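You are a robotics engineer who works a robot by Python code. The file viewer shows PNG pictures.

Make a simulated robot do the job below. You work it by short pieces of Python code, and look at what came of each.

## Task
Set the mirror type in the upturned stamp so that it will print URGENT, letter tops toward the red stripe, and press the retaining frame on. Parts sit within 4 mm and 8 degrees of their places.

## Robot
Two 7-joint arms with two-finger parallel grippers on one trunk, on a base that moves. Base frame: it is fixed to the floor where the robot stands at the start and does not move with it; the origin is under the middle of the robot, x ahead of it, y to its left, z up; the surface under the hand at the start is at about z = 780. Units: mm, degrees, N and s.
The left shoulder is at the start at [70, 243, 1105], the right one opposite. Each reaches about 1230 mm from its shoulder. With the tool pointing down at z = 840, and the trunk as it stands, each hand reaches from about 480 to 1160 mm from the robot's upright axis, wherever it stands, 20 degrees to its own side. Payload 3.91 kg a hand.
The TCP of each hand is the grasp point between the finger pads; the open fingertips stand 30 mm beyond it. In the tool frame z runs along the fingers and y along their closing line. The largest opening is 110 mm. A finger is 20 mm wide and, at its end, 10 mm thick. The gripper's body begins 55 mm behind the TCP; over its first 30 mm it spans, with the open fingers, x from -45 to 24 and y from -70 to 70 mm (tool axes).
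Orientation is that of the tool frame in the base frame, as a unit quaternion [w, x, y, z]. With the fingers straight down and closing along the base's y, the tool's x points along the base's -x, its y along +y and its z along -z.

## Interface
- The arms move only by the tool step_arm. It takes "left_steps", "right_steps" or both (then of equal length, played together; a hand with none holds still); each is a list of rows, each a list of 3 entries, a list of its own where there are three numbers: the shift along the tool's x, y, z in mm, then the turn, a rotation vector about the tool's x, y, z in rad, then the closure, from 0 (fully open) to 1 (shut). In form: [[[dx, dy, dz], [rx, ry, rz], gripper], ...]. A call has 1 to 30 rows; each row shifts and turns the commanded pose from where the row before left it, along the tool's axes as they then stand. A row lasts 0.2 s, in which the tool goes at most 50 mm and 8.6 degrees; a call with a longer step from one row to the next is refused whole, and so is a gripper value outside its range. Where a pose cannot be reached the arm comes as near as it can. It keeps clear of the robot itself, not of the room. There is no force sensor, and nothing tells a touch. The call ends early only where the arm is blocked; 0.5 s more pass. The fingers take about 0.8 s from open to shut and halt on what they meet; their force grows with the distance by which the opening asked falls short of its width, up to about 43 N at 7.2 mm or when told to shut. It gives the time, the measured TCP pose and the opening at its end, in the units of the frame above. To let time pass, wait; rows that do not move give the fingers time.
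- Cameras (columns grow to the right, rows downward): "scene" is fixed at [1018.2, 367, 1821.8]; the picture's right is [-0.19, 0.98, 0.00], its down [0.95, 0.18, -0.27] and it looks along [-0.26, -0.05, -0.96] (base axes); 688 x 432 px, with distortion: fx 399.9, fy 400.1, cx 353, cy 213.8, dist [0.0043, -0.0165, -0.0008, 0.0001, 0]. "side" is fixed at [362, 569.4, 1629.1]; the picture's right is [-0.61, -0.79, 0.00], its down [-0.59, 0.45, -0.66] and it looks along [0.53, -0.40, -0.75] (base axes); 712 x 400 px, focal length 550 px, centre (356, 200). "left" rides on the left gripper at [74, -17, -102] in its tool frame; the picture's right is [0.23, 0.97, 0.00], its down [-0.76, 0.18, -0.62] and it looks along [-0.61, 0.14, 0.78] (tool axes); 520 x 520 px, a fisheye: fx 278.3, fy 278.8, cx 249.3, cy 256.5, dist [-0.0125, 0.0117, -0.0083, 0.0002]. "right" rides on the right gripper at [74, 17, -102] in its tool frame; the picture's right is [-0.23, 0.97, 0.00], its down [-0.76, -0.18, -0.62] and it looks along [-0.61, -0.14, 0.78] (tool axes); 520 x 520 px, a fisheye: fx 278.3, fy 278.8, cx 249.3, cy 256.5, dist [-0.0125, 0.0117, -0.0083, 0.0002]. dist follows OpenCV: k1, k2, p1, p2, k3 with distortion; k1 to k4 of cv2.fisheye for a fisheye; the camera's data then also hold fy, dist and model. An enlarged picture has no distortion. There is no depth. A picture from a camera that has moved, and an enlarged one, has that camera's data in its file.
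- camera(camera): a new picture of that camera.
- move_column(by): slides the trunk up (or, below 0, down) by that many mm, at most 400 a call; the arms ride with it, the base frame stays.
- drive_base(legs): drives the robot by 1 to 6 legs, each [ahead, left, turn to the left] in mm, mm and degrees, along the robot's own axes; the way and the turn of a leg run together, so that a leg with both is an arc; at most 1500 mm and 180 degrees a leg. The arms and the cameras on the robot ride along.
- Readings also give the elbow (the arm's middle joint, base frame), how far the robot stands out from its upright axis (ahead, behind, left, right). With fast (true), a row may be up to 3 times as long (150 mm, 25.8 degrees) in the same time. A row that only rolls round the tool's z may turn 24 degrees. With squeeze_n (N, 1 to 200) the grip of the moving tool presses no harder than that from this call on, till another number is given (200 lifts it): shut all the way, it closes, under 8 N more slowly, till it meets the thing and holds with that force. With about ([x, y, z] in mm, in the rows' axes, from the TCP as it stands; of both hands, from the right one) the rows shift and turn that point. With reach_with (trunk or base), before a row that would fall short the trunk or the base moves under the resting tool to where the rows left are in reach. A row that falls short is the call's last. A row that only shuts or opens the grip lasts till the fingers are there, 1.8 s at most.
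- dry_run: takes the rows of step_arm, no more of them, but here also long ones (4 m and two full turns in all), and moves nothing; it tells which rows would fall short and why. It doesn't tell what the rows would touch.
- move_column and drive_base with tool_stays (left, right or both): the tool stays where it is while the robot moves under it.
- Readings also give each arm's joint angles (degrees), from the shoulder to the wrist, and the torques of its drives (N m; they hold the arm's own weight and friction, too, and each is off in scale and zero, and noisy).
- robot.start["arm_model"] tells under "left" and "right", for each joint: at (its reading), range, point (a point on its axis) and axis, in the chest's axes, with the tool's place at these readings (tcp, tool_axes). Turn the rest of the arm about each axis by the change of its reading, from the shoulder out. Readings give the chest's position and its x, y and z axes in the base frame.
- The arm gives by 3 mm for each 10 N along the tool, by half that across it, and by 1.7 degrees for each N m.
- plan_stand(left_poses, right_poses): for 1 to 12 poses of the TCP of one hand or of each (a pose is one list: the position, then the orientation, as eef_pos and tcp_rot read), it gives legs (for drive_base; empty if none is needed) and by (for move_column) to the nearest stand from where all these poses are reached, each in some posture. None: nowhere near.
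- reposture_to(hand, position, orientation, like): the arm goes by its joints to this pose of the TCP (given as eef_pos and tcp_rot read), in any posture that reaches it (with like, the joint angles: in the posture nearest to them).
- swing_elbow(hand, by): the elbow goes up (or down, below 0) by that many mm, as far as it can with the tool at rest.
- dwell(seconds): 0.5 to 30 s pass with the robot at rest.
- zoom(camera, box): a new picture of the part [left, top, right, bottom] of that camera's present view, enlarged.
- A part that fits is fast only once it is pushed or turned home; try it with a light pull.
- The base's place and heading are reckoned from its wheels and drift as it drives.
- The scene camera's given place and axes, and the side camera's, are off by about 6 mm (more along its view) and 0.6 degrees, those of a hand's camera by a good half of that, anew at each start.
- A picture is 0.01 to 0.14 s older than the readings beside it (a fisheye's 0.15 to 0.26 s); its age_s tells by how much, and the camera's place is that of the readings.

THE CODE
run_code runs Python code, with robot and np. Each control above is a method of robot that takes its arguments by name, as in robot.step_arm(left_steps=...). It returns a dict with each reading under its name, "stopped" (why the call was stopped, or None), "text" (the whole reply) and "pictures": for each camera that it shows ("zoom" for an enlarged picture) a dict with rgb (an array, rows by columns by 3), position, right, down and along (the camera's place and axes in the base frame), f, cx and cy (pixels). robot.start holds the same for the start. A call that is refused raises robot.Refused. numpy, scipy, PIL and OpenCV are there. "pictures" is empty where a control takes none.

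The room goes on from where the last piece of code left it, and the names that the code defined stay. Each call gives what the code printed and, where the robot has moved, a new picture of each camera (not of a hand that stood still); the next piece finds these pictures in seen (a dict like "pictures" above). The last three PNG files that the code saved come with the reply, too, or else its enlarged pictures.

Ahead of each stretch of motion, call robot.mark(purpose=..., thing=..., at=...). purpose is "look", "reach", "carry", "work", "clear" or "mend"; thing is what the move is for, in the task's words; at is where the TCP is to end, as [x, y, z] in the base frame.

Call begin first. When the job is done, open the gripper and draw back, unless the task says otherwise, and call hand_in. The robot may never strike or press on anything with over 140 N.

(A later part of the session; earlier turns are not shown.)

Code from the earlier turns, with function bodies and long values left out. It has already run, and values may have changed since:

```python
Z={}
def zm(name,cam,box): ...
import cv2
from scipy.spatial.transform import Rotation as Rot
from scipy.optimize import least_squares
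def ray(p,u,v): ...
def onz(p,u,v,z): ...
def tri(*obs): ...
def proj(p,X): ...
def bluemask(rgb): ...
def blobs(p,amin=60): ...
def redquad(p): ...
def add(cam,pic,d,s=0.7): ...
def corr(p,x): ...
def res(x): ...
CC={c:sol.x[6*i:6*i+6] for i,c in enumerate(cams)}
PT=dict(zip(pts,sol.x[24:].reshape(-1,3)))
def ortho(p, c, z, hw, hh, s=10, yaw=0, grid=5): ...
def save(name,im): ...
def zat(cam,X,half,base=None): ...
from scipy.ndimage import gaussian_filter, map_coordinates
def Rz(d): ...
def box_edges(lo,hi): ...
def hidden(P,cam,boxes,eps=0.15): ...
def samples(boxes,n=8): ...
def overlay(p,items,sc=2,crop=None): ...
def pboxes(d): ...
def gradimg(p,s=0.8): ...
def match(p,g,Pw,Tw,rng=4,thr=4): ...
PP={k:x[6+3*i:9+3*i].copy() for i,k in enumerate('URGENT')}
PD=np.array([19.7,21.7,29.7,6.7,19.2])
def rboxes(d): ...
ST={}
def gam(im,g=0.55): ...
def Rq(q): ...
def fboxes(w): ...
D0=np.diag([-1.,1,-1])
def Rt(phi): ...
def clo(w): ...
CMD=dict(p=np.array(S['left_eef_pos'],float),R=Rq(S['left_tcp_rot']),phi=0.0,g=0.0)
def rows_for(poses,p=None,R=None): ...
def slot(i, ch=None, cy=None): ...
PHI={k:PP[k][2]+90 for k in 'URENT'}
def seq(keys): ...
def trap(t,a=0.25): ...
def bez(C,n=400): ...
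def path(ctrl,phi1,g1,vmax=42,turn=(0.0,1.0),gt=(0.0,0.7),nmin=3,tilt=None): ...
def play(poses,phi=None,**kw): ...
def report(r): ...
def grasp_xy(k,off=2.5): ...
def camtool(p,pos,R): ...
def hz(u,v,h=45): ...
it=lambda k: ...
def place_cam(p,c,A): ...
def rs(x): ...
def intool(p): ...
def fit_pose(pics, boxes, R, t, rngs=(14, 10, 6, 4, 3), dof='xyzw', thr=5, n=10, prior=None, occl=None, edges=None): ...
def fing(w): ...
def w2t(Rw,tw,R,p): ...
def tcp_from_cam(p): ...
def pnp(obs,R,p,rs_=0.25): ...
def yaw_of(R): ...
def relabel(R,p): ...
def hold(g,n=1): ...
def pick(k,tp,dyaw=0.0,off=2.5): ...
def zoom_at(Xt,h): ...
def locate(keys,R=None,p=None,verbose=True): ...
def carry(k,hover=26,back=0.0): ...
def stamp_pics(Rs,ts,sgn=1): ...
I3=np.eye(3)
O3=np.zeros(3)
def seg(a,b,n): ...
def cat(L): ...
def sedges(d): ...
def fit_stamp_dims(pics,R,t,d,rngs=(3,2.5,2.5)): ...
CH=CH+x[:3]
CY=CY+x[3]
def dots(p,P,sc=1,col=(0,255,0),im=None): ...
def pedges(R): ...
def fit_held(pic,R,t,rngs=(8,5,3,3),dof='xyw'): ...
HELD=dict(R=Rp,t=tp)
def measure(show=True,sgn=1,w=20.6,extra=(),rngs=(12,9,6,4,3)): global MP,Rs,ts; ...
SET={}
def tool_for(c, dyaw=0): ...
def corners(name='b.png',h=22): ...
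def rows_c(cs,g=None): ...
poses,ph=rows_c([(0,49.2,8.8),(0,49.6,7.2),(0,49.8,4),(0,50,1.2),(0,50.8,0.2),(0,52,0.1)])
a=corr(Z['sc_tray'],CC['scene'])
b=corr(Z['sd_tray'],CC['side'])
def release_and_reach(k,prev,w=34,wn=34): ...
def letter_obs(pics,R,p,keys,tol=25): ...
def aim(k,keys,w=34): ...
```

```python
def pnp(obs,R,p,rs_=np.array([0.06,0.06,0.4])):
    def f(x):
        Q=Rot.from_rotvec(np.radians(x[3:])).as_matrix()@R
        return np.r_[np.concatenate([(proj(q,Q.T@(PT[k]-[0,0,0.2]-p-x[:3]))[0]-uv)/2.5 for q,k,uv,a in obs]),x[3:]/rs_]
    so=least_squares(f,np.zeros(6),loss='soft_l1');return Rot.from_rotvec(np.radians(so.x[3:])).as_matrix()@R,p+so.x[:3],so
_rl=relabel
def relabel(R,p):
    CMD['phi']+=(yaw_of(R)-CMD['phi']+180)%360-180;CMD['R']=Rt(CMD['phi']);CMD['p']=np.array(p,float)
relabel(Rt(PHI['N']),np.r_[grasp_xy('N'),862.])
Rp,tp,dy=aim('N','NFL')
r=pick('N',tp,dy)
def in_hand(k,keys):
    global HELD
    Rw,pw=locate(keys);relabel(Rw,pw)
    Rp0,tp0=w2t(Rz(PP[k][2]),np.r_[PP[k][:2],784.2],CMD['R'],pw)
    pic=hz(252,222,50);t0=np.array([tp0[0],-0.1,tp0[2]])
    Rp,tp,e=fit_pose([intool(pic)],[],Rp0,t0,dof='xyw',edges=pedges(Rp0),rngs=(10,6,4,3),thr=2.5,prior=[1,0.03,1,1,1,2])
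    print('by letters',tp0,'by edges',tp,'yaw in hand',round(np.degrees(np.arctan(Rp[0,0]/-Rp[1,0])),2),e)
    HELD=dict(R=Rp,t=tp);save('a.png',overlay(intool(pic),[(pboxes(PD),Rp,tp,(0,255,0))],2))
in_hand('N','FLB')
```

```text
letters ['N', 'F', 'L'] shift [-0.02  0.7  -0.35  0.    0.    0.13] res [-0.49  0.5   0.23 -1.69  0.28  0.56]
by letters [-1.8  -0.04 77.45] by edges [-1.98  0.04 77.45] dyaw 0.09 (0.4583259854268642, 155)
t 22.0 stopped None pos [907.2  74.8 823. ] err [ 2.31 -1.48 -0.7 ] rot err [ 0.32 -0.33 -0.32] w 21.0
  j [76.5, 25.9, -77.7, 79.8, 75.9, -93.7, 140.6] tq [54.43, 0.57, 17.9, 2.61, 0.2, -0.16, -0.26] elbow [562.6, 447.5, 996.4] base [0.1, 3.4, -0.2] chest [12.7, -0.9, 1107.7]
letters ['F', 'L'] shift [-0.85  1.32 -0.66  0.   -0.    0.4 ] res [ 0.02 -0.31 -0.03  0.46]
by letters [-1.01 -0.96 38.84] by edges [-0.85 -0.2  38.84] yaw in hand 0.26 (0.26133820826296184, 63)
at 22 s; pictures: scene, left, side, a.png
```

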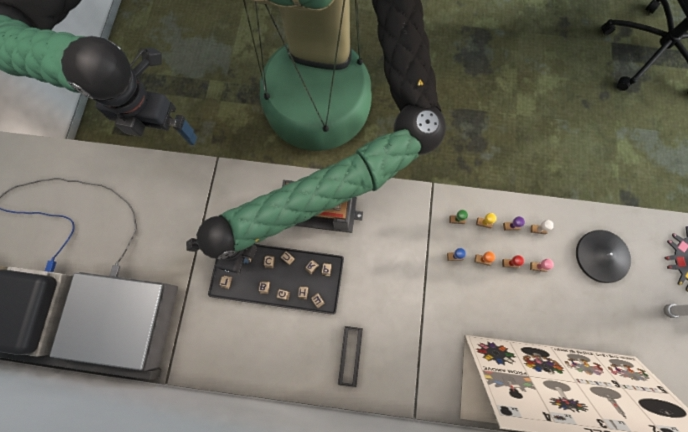

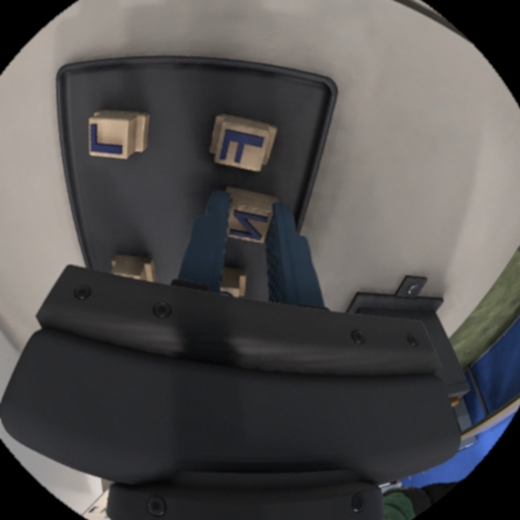

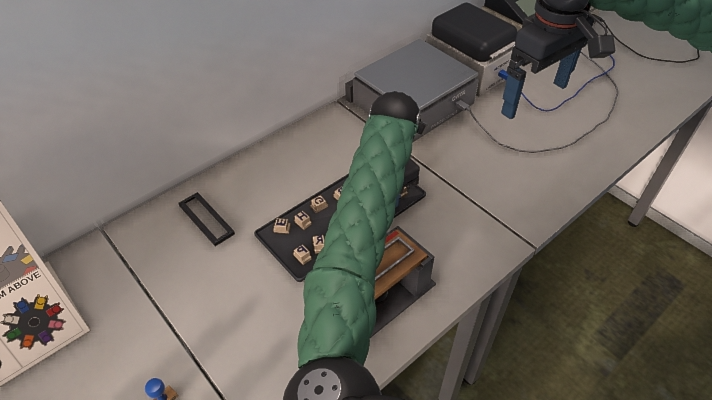

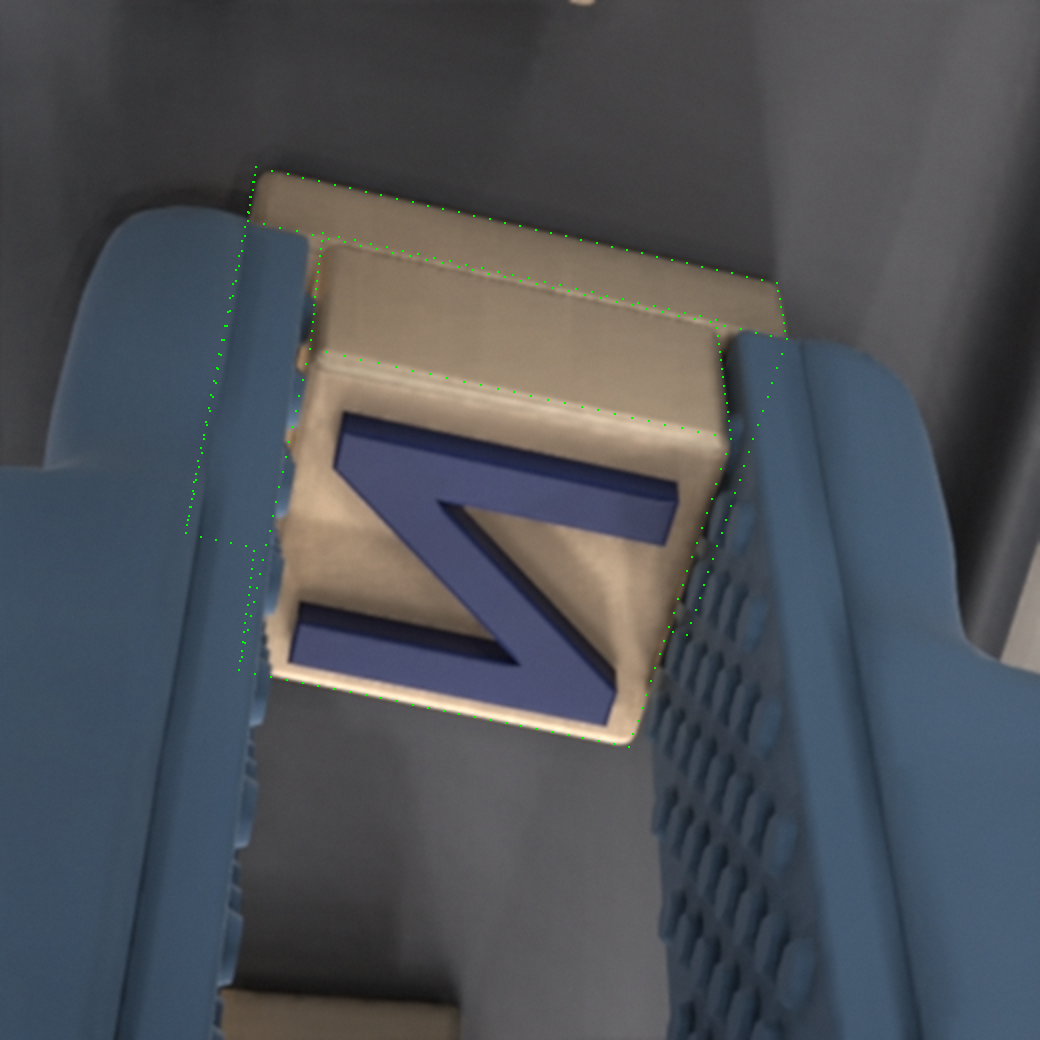

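```python
HELD['t']=np.array([-1.1,-0.15,39.3])
def carry(k,c):
    tgt,phi=tool_for(c);want=CY+90 if k!='G' else CY-90
    phi=want+(phi-want+180)%360-180
    s=CMD['p'];top=879.4+HELD['t'][2]+22
    poses,ph=path([s+[0,0,140],(s+tgt)/2*[1,1,0]+[0,0,top+55],tgt+[0,0,75],tgt+[0,0,30],tgt],phi,CMD['g'],turn=(0.1,0.9),nmin=10,vmax=36)
    C=np.array([Rz(CY).T@(q+Q@HELD['t']-CH) for q,Q,g in poses]);print(len(poses));print(C[-6:])
    for cc in C:
        if cc[0]<65 and np.hypot(*(cc[:2]-c[:2]))>2.5: assert cc[2]>26,cc
    robot.mark(purpose="carry",thing="type piece "+k,at=(tgt-[0,0,c[2]]).tolist())
    return play(poses,ph)
r=carry('N',np.array([0,51.2-20-6,11.]))
measure(w=21);corners()
```

```text
14
[[ 48.57 -37.85  61.75]
 [ 27.91 -11.03  61.06]
 [  9.37  13.04  49.8 ]
 [  1.13  23.73  30.24]
 [  0.02  25.17  15.85]
 [  0.    25.2   11.  ]]
t 26.0 stopped None pos [752.1 253.  929.1] err [ 4.29 -1.88 -0.65] rot err [ 0.08 -0.08 -0.65] w 21.0
  j [77.1, 50.5, -71.6, 108.2, 84.1, -100.2, 149.0] tq [42.49, 3.38, 19.84, 0.82, 0.23, -0.24, -0.44] elbow [433.0, 638.1, 1038.0] base [0.1, 3.4, -0.2] chest [12.1, 1.3, 1110.4]
tool shift vs plan [ 1.79 -0.09 -2.71] yaw -0.56 (1.0003935077698063, 328)
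piece in channel [ 1.79 24.99  8.29] [ 0.    0.   -0.56]
at 26 s; pictures: scene, left, side, a.png, b.png
```

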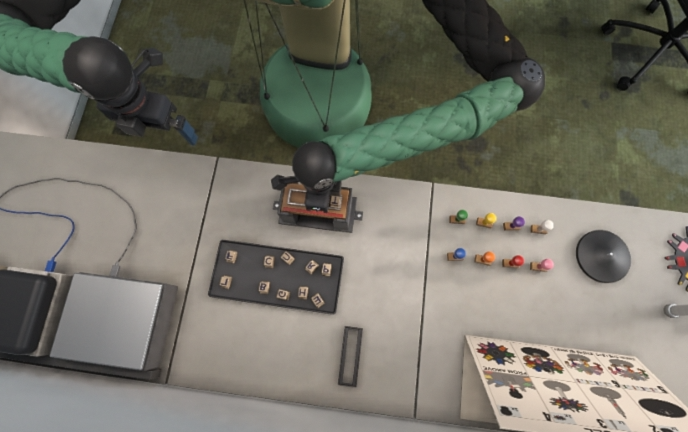

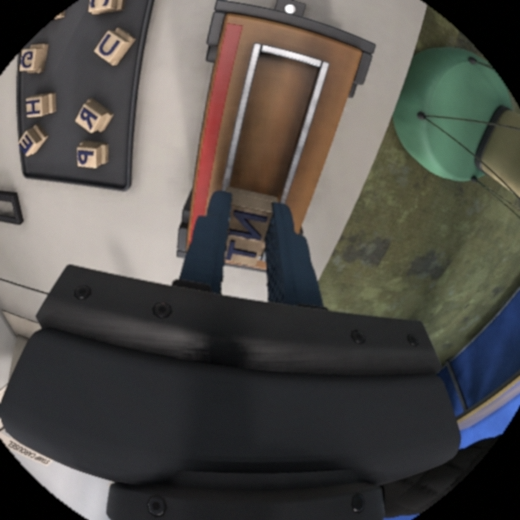

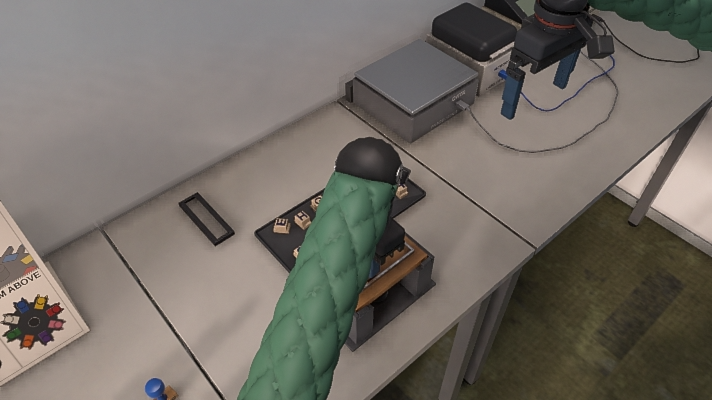

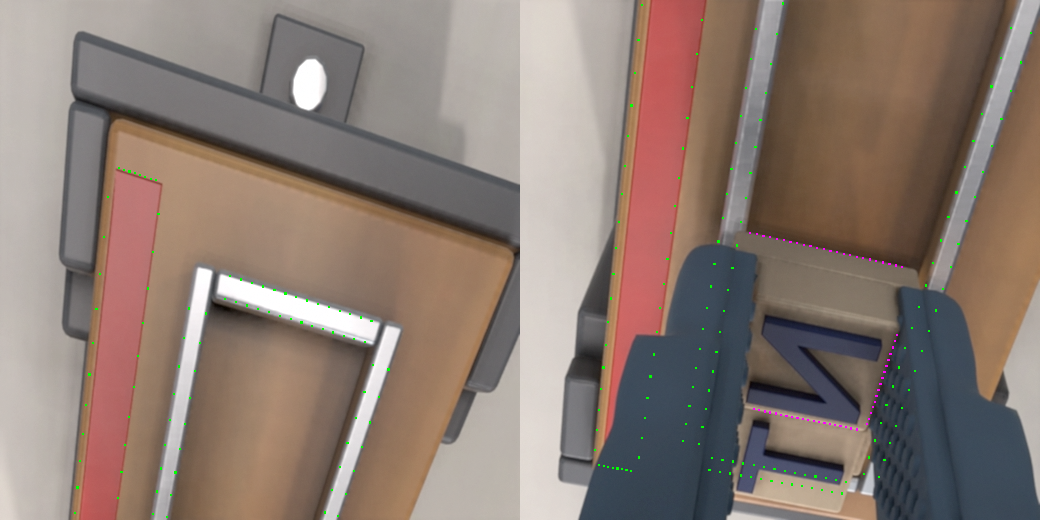

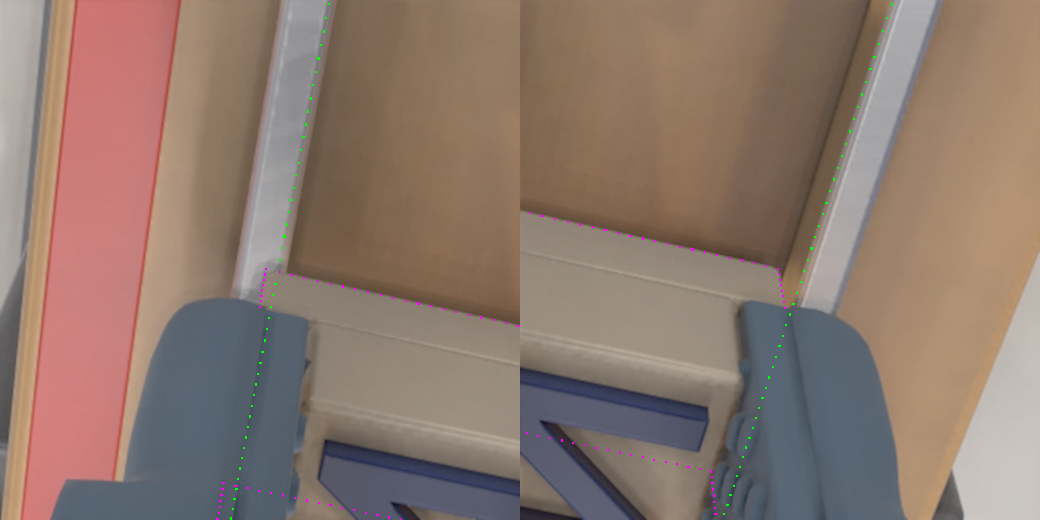

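```python
_gi=gradimg
def chroma(p,s=1.0):
    r=gaussian_filter(p['rgb'].astype(float),(s,s,0));f=(r[...,1]-r[...,2])/(r.sum(-1)+20)*700
    return np.stack([f,0*f,0*f],-1)
gradimg=chroma
x,e=fit_stamp_dims(list(ST.values()),Rz(CY),CH,np.array([126.4,34.7,3.2,6.8,27.1,35.1,73.5]));print(x,e)
SD=x[4:].copy();CH=CH+x[:3];CY=CY+x[3];print(CH,CY)
gradimg=_gi
_measure=measure
def measure(**kw):
    global gradimg
    gradimg=chroma
    try: _measure(**kw)
    finally: gradimg=_gi
measure(w=21,rngs=(6,4,3,3));corners()
```

```text
[  0.07  -0.13  -0.47  -0.01 126.32  34.68   3.97   7.14  27.05  34.6   73.52] 0.2611845115855334
[749.62 230.7  878.98] 3.785128216086159
tool shift vs plan [0.44 0.15 0.99] yaw -0.32 (0.25008420564494616, 325)
piece in channel [ 2.18 25.24  9.76] [ 0.    0.   -0.87]
at 26 s; pictures: a.png, b.png
```

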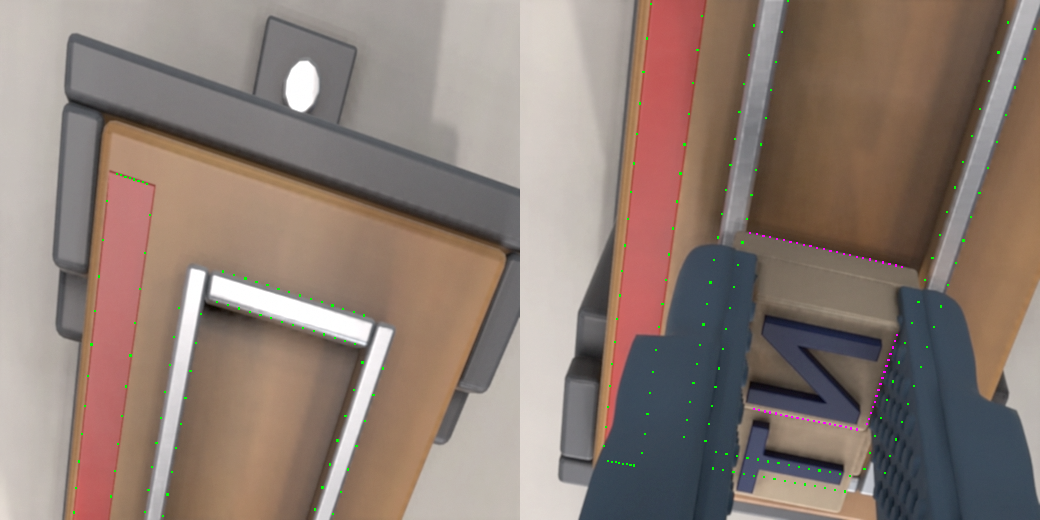

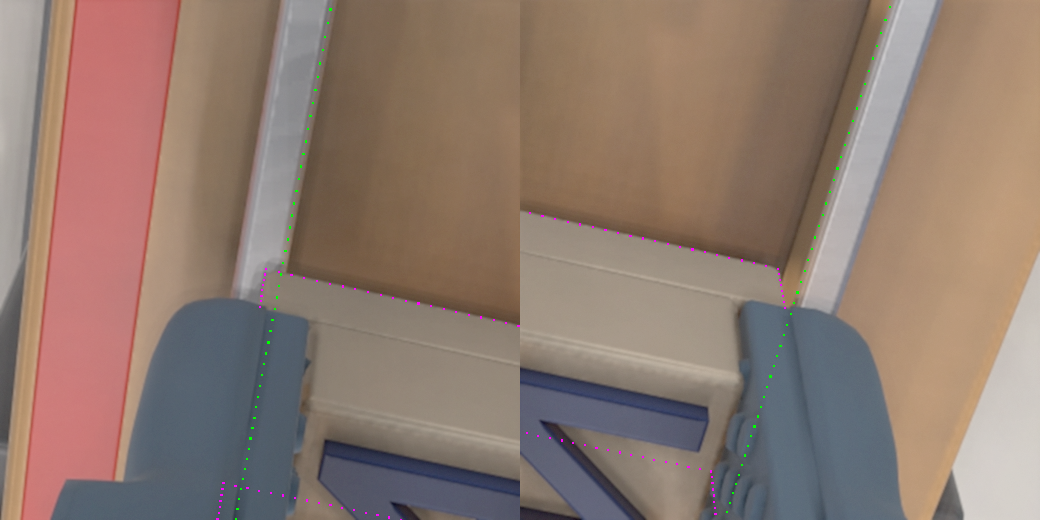

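```python
poses,ph=rows_c([(1.0,26.2,9.3),(0,27.5,8.5)])
r=play(poses,ph)
measure(w=21,rngs=(8,5,3,3));corners()
```

```text
t 26.7 stopped None pos [750.8 255.8 927.2] err [ 3.07 -1.24  0.42] rot err [ 0.01 -0.16 -0.23] w 21.0
  j [77.0, 50.8, -71.5, 108.3, 84.1, -100.2, 149.4] tq [42.28, 3.94, 19.79, 0.93, 0.32, -0.15, -0.41] elbow [434.2, 640.0, 1039.0] base [0.1, 3.4, -0.2] chest [12.1, 1.4, 1110.4]
tool shift vs plan [ 1.36 -0.83  1.03] yaw -0.34 (0.257400981195978, 335)
piece in channel [ 1.31 26.59  9.53] [ 0.    0.   -0.34]
at 27 s; pictures: scene, side, a.png, b.png
```

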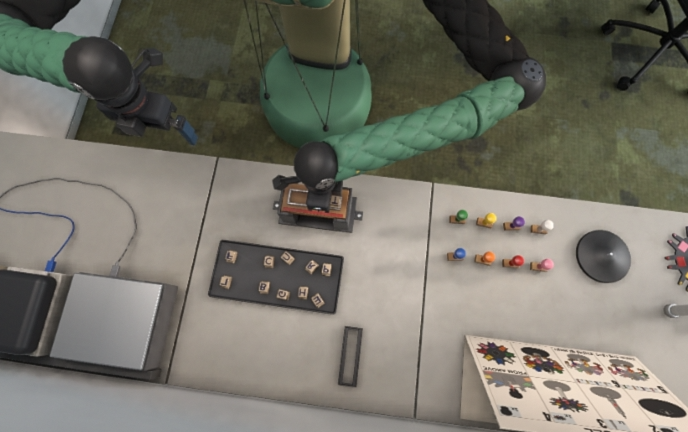

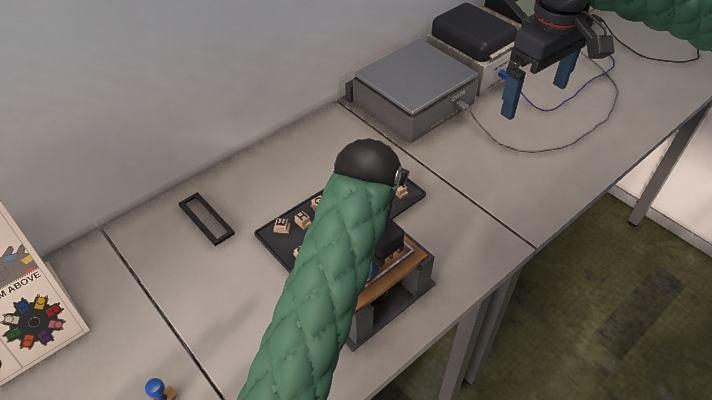

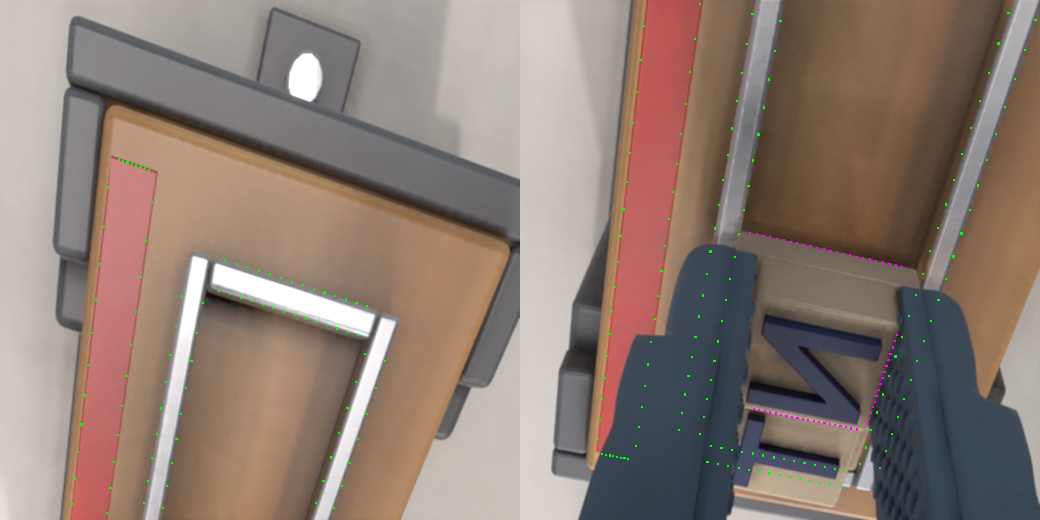

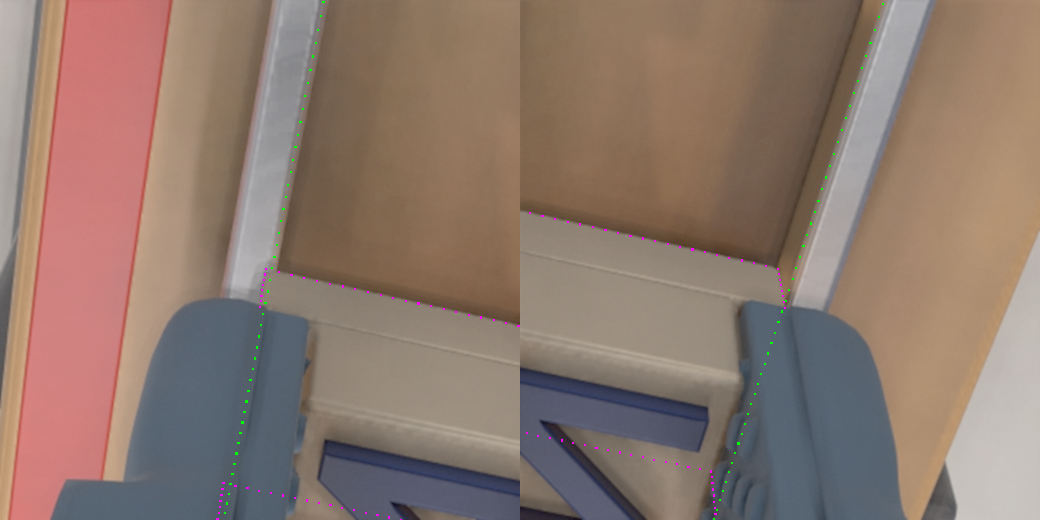

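```python
before=CMD['p'].copy()
r=robot.dwell(seconds=0.5);report(r)
measure(w=21,rngs=(8,5,3,3));corners();print(MP[-1]['age_s'])
```

```text
t 27.2 stopped None pos [750.8 255.7 927.2] err [ 1.71 -0.51 -0.61] rot err [ 0.01 -0.16  0.11] w 21.0
  j [77.0, 50.8, -71.5, 108.3, 84.1, -100.2, 149.4] tq [42.59, 4.16, 19.27, 0.53, 0.3, -0.15, -0.32] elbow [432.1, 639.3, 1039.2] base [0.1, 3.4, -0.2] chest [12.1, 1.3, 1110.4]
tool shift vs plan [-0.45  0.87 -0.34] yaw -0.07 (0.24982982957377248, 328)
piece in channel [ 0.92 27.48  9.19] [ 0.    0.   -0.41]
0.219
at 27 s; pictures: scene, side, a.png, b.png
```

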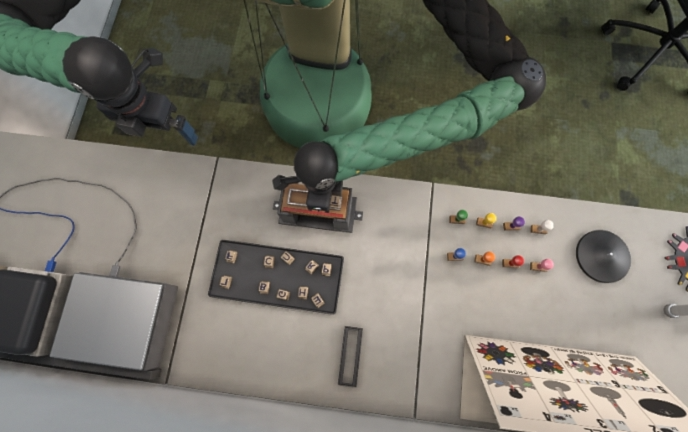

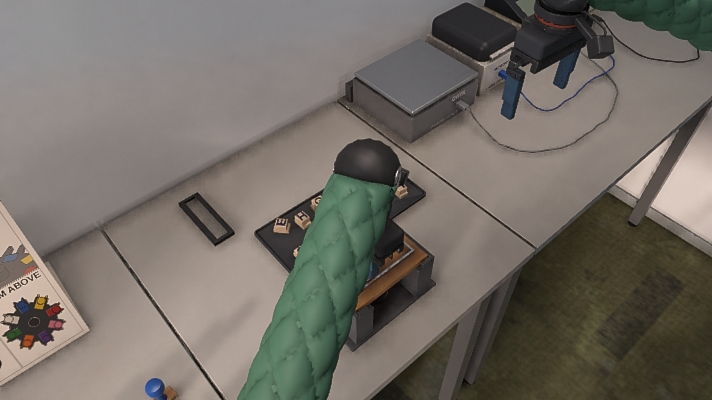

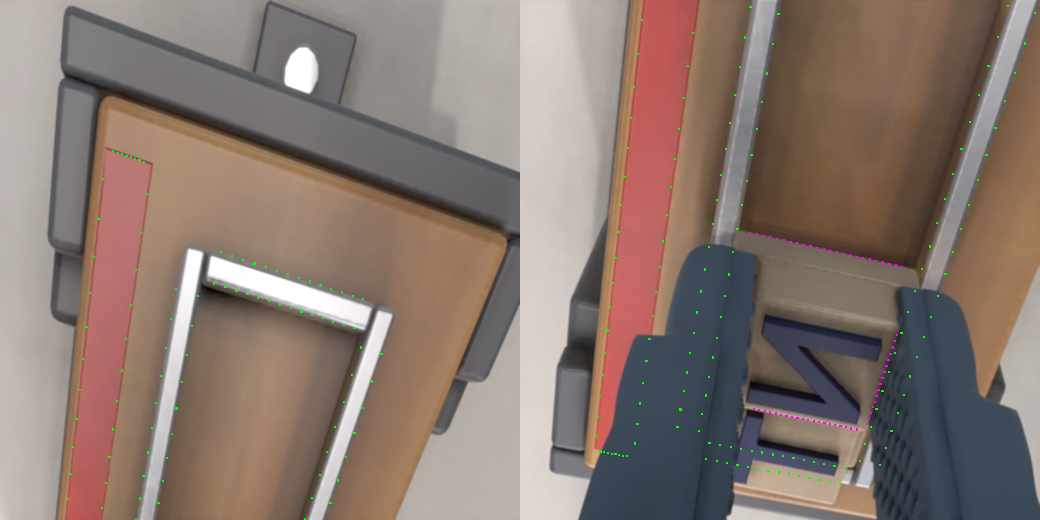

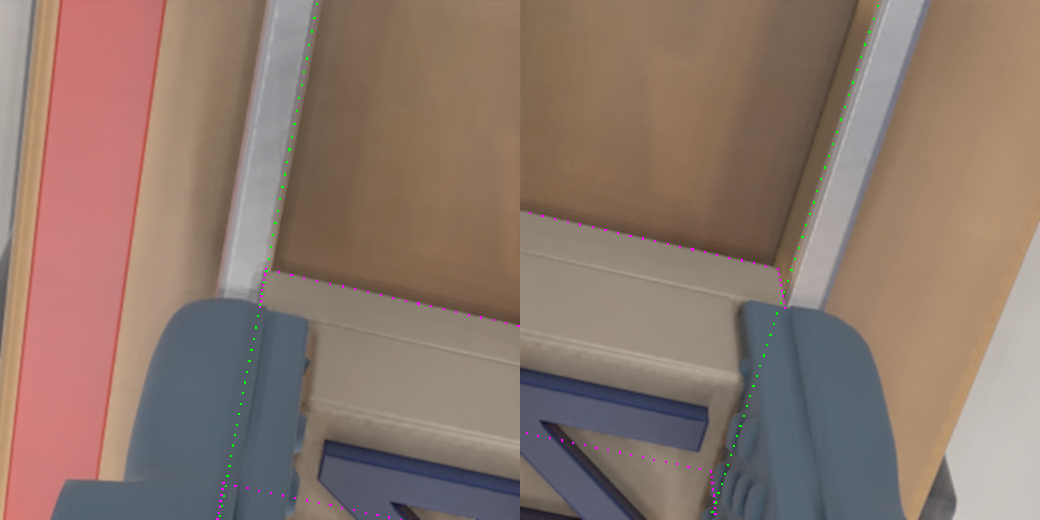

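```python
poses,ph=rows_c([(-0.1,27.9,8.8),(-0.1,28.3,7.3),(0,28.8,4),(0,29.6,1.2),(0,31,0.3),(0,32.1,0.2),(0,32.1,0.2)])
r=play(poses,ph)
measure(w=21,rngs=(8,5,3,3));corners()
```

```text
t 28.7 stopped None pos [748.6 260.1 919.1] err [ 1.17 -1.53  0.62] rot err [-0.25  0.07  0.17] w 21.0
  j [76.3, 51.4, -71.5, 108.6, 83.7, -99.6, 149.5] tq [41.85, 5.28, 19.58, 0.59, 0.13, -0.28, -0.34] elbow [427.6, 643.1, 1035.8] base [0.1, 3.4, -0.2] chest [12.0, 1.3, 1110.4]
tool shift vs plan [-0.13 -0.72  0.1 ] yaw -0.05 (0.2503295176017247, 322)
piece in channel [-0.18 31.39  0.3 ] [ 0.    0.   -0.05]
at 29 s; pictures: scene, left, side, a.png, b.png
```

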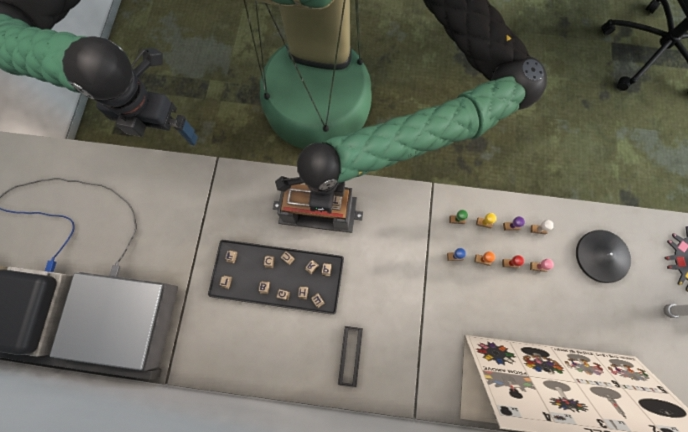

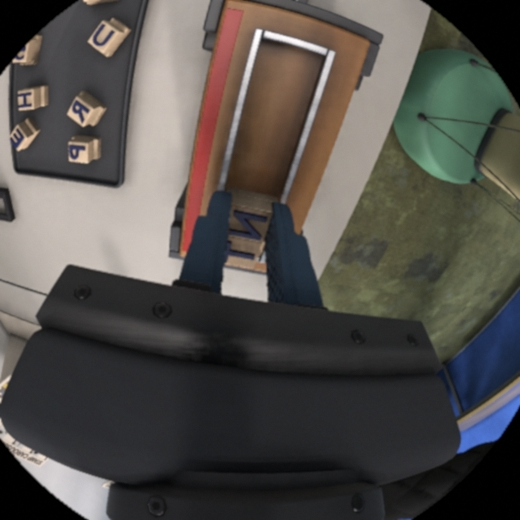

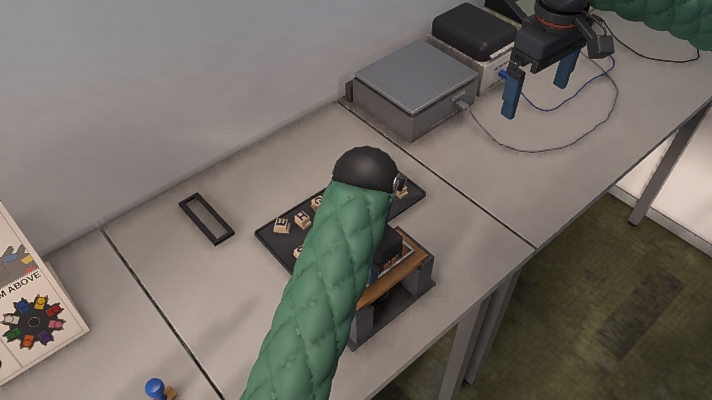

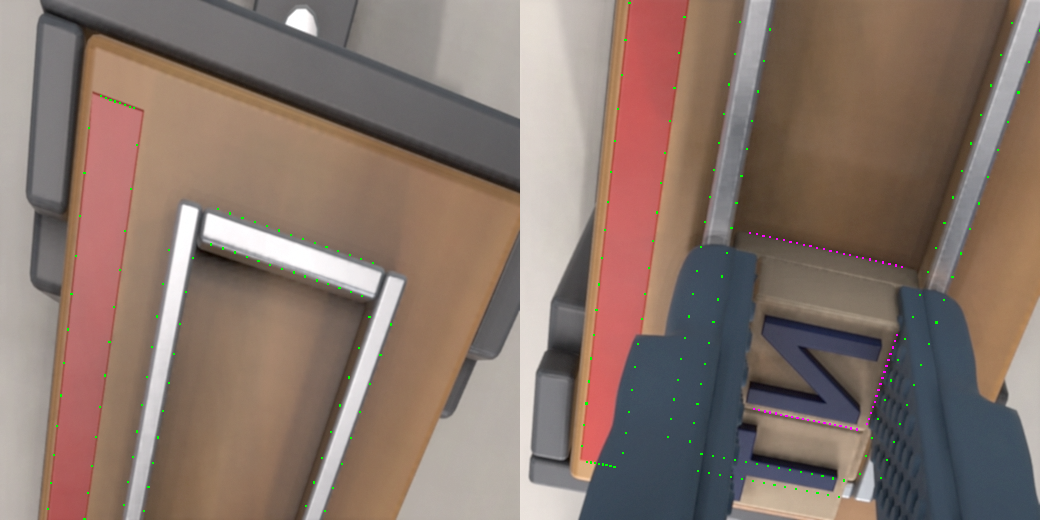

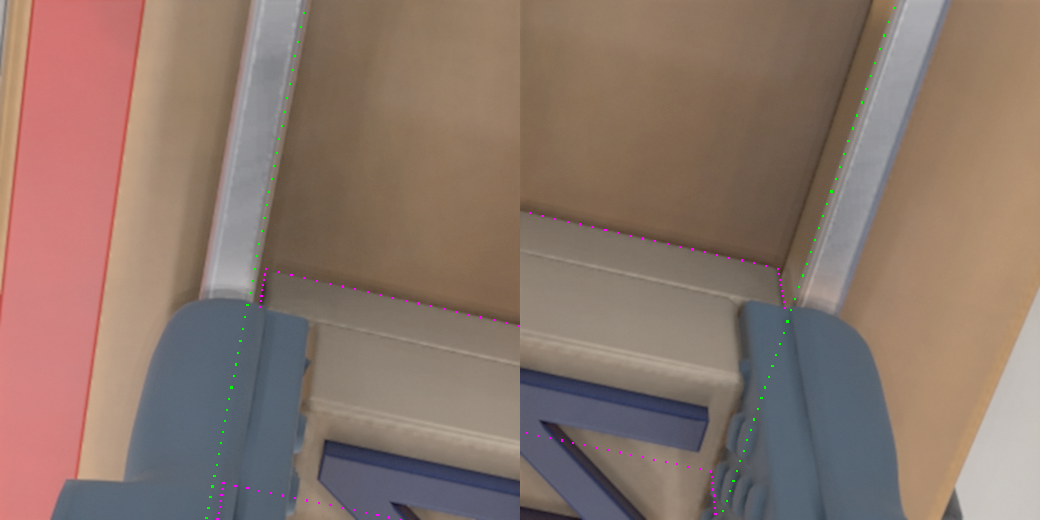

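```python
SET['N']=31.4
def release_and_reach(k,prev,w=34,wn=34,tgt=None,phi=None,name=None,zg=823.7):
    robot.mark(purpose="clear",thing="type piece "+prev,at=(CMD['p']+[0,0,18]).tolist())
    p=CMD['p'].copy();R=CMD['R'].copy();g=clo(w)
    pre=[(p,R,g),(p+[0,0,5],R,g),(p+[0,0,18],R,g)]
    sv=dict(CMD);CMD.update(p=p+[0,0,18],g=g)
    tgt=np.r_[grasp_xy(k),862.] if tgt is None else tgt;s=CMD['p']
    poses,ph=path([s+[0,0,35],(s+tgt)/2*[1,1,0]+[0,0,s[2]+35],tgt+[0,0,90],tgt],PHI[k] if phi is None else phi,clo(wn),turn=(0.08,0.97),nmin=8,vmax=36)
    CMD.update(sv)
    low=[round(q[2]-30-879.4,1) for q,Q,g in poses if q[0]<830];assert min(low)>26,low
    play(pre[:1])
    robot.mark(purpose="reach",thing=name or "type piece "+k,at=np.r_[tgt[:2],zg].tolist())
    return play(pre[1:]+poses+poses[-1:],ph)
r=release_and_reach('E','N')
Rp,tp,dy=aim('E','EHPRG')
```

```text
t 29.6 stopped None pos [748.9 260.  919.2] err [ 1.6  -0.9   0.62] rot err [ 0.25 -0.07  0.47] w 33.7
  j [76.3, 51.3, -71.6, 108.6, 83.5, -99.7, 149.6] tq [41.9, 3.75, 19.49, 0.54, 0.22, -0.24, -0.3] elbow [427.6, 643.1, 1035.8] base [0.1, 3.4, -0.2] chest [12.1, 1.4, 1110.4]
t 34.9 stopped None pos [981.7 284.3 865.5] err [1.94 1.44 3.5 ] rot err [ 0.05 -0.51  0.58] w 33.7
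  j [80.9, 34.9, -78.7, 68.8, 80.2, -92.1, -9.5] tq [55.34, 1.49, 18.04, 1.32, 0.26, -0.27, -0.28] elbow [530.8, 521.7, 1048.6] base [0.1, 3.4, -0.2] chest [13.0, 0.8, 1111.3]
letters ['E', 'H', 'P', 'R', 'G'] shift [-0.1   1.34  1.93 -0.    0.    0.36] res [-0.76 -1.7   6.08  5.71  0.1  -0.57  0.05  0.65 -0.66 -0.1 ]
by letters [-3.48 -0.93 79.73] by edges [-4.23 -0.61 79.73] dyaw -1.33 (0.4875743849796981, 155)
at 35 s; pictures: scene, left, side, a.png
```

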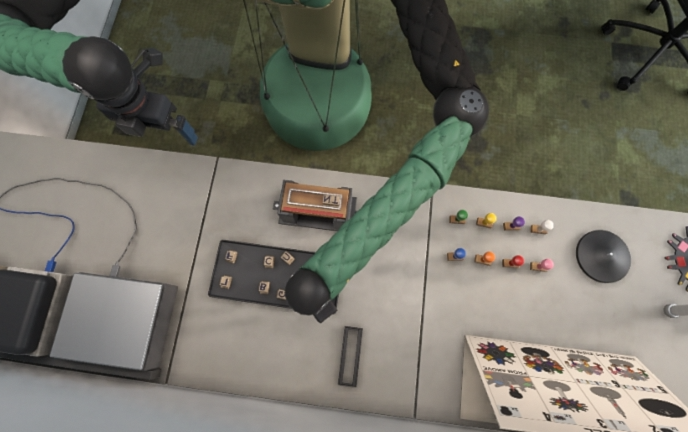

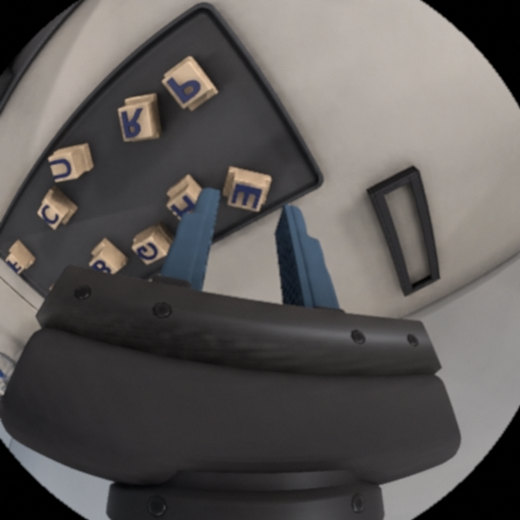

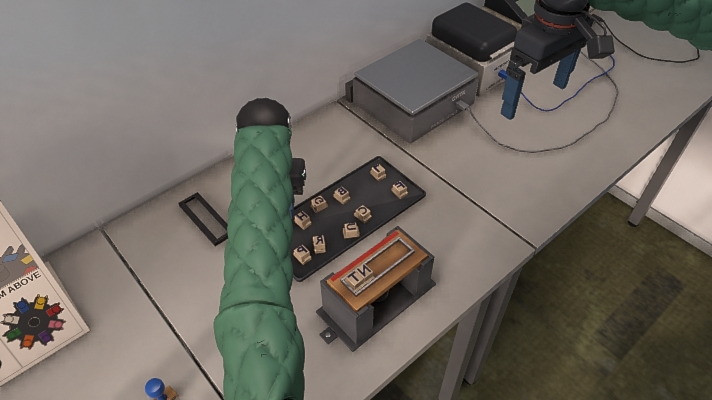

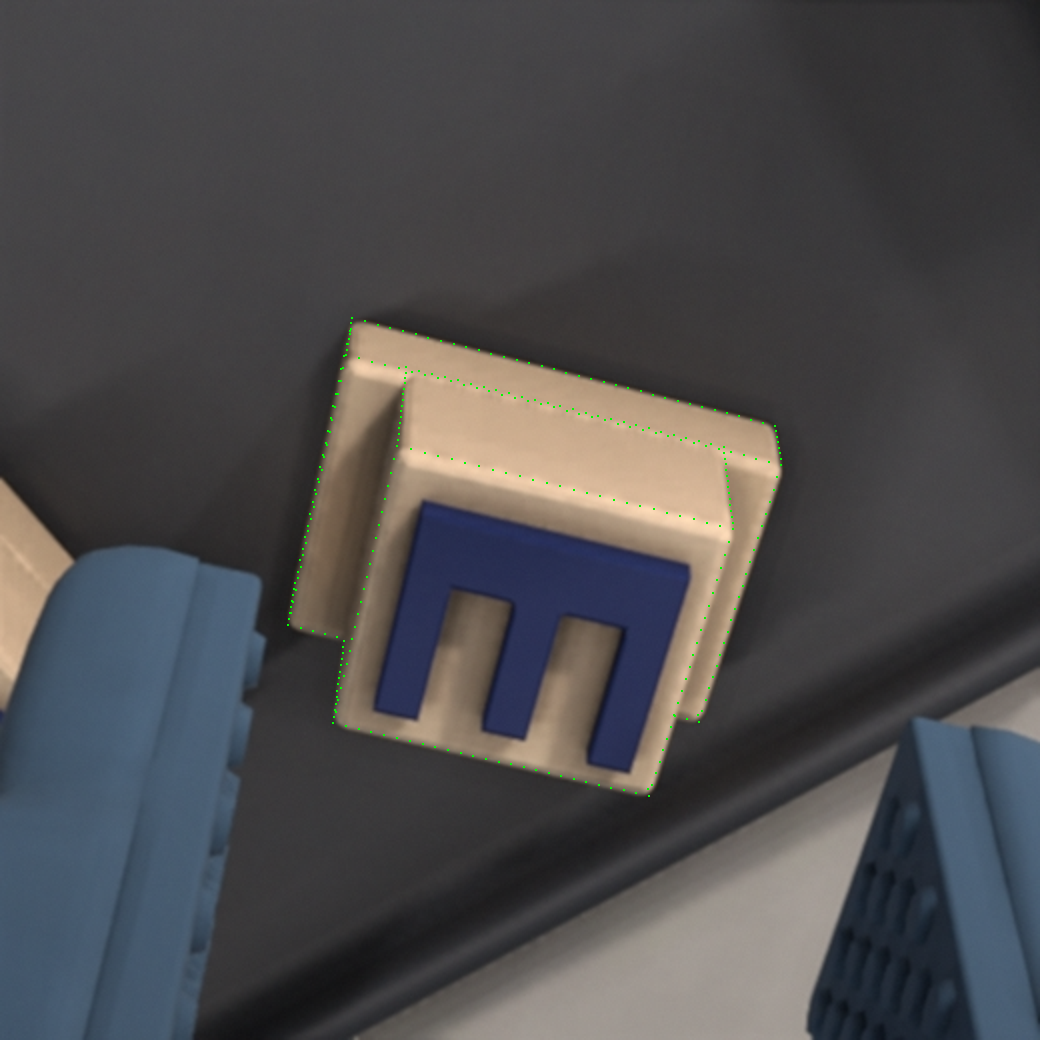

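```python
r=pick('E',tp,dy)
in_hand('E','PRUC')
p=zat('side',CH+[0,0,10],55);save('b.png',overlay(p,[(pboxes(PD),Rz(CY),CH+Rz(CY)@np.array([0,y,0.2]),(0,255,0)) for y in SET.values()],2))
```

```text
t 36.8 stopped None pos [982.8 282.2 823.9] err [ 2.24 -0.43  0.2 ] rot err [ 0.47 -0.07  0.21] w 21.1
  j [78.6, 34.2, -79.0, 67.5, 78.8, -90.2, -11.3] tq [55.03, 2.68, 17.97, 1.09, 0.2, -0.14, -0.24] elbow [529.1, 518.3, 1028.9] base [0.1, 3.4, -0.2] chest [13.0, 0.8, 1111.3]
letters ['P', 'R'] shift [0.89 2.21 1.6  0.   0.   0.23] res [-0.24 -0.33  0.27  0.37]
by letters [-2.64 -2.57 41.1 ] by edges [-3.77  0.18 41.1 ] yaw in hand -0.08 (0.5109276113070229, 63)
at 37 s; pictures: scene, left, side, a.png, b.png
```

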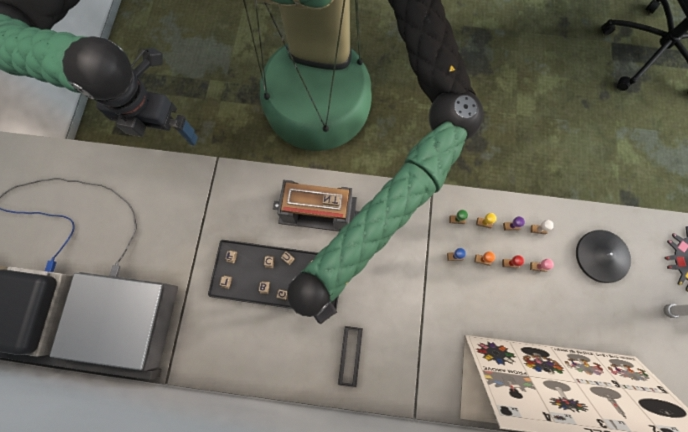

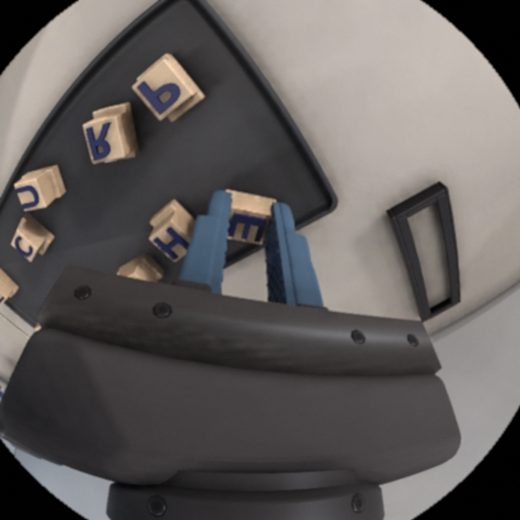

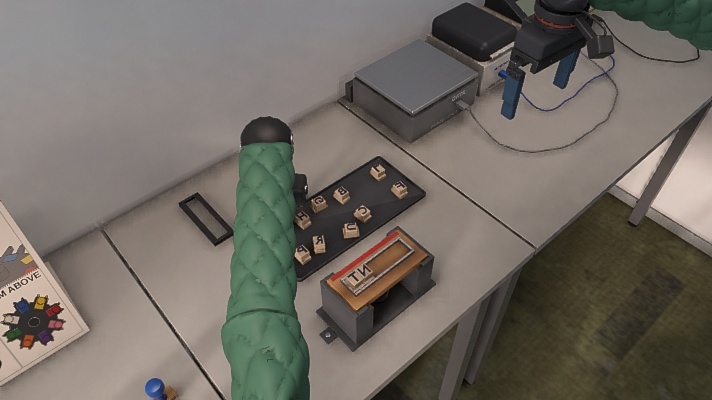

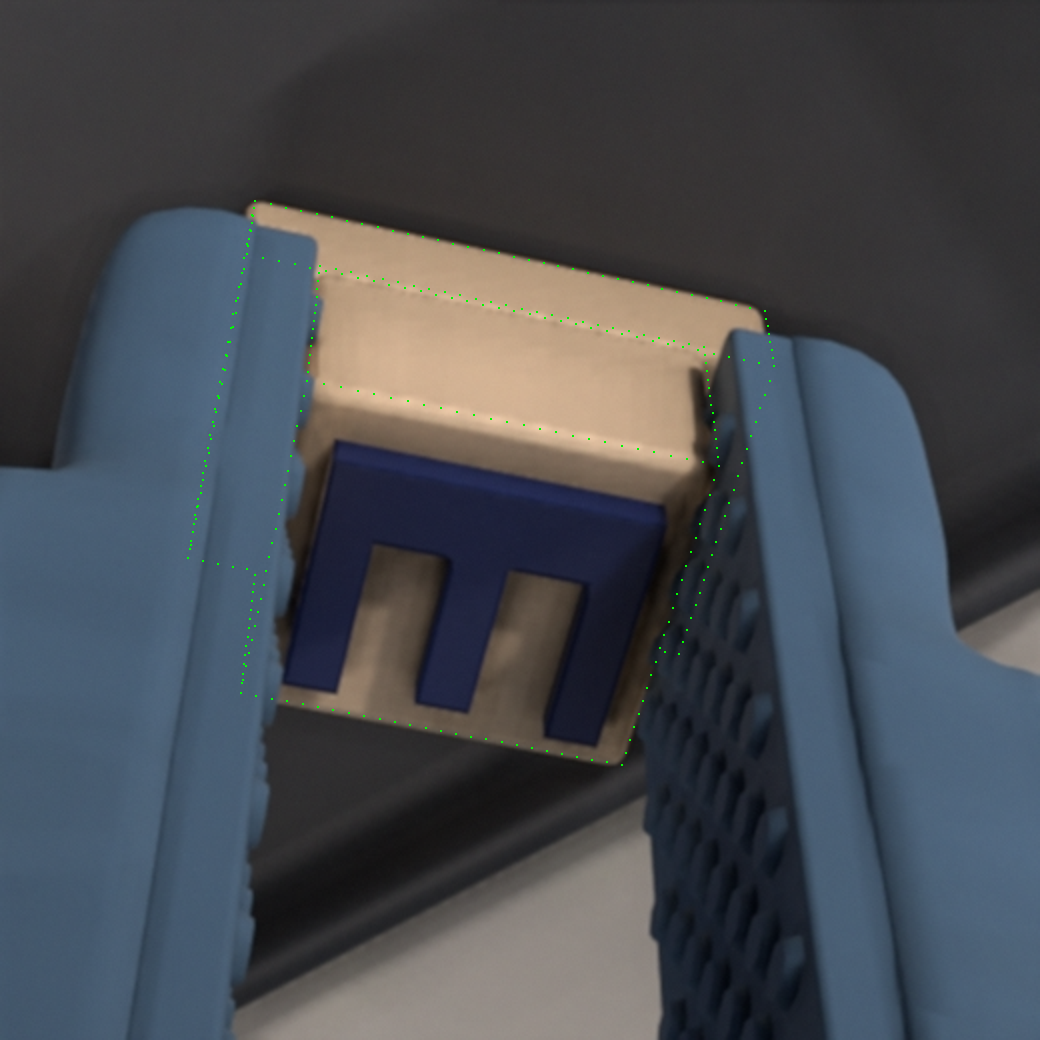

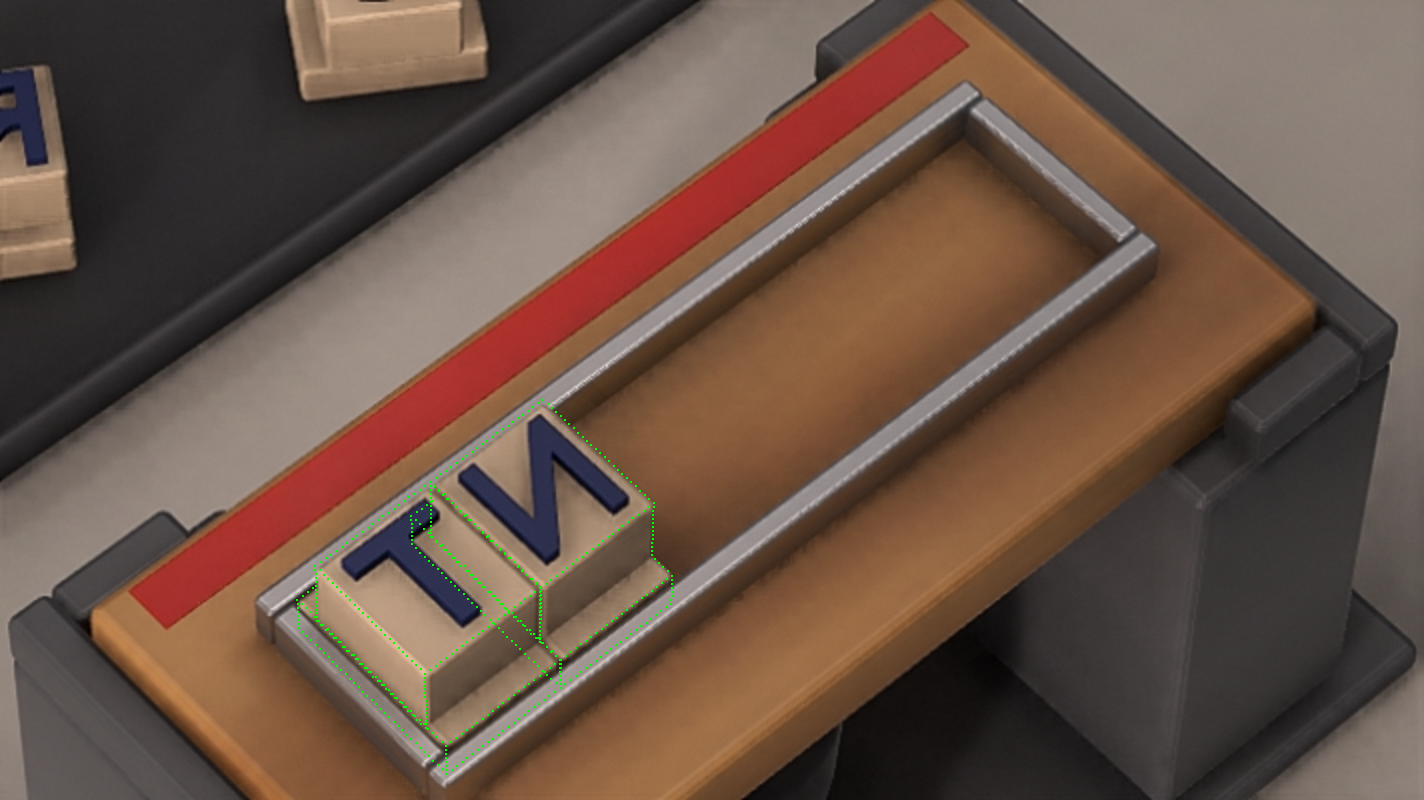

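```python
HELD['t']=np.array([-3.3,-0.05,40.2])
def from_piece(k): CMD['p']=np.r_[PP[k][:2],784.2]-CMD['R']@HELD['t']
from_piece('E');print(CMD['p'])
def carry(k,c):
    tgt,phi=tool_for(c);want=CY+90 if k!='G' else CY-90
    phi=want+(phi-want+180)%360-180
    s=CMD['p'];top=879.4+HELD['t'][2]+22
    poses,ph=path([s+[0,0,140],(s+tgt)/2*[1,1,0]+[0,0,top+55],tgt+[0,0,75],tgt+[0,0,30],tgt],phi,CMD['g'],turn=(0.1,0.86),nmin=10,vmax=36)
    C=np.array([Rz(CY).T@(q+Q@HELD['t']-CH) for q,Q,g in poses]);print(len(poses));print(C[-6:])
    for cc in C:
        if cc[0]<65 and np.hypot(*(cc[:2]-c[:2]))>2.5: assert cc[2]>26,cc
    robot.mark(purpose="carry",thing="type piece "+k,at=(tgt-[0,0,c[2]]).tolist())
    return play(poses+poses[-1:],ph)
r=carry('E',np.array([-0.5,5.4,11.5]))
measure(w=21);corners()
```

```text
[979.24 283.47 824.4 ]
26
[[ 8.62  6.76 44.52]
 [ 2.25  5.82 33.65]
 [ 0.05  5.48 24.11]
 [-0.45  5.41 17.11]
 [-0.5   5.4  12.9 ]
 [-0.5   5.4  11.5 ]]
t 42.4 stopped None pos [752.  232.  930.4] err [ 3.07 -0.76 -0.28] rot err [ 0.41 -0.07 -0.22] w 21.1
  j [77.6, 48.6, -71.7, 108.3, 84.1, -100.9, 151.2] tq [43.22, 2.86, 19.62, 1.03, 0.07, -0.13, -0.23] elbow [445.9, 626.4, 1038.8] base [0.1, 3.4, -0.2] chest [11.8, 1.4, 1106.9]
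tool shift vs plan [ 0.92  0.43 -0.79] yaw -0.43 (0.25371786882986913, 255)
piece in channel [ 0.47  5.76 10.71] [ 0.    0.   -0.43]
at 42 s; pictures: scene, left, side, a.png, b.png
```

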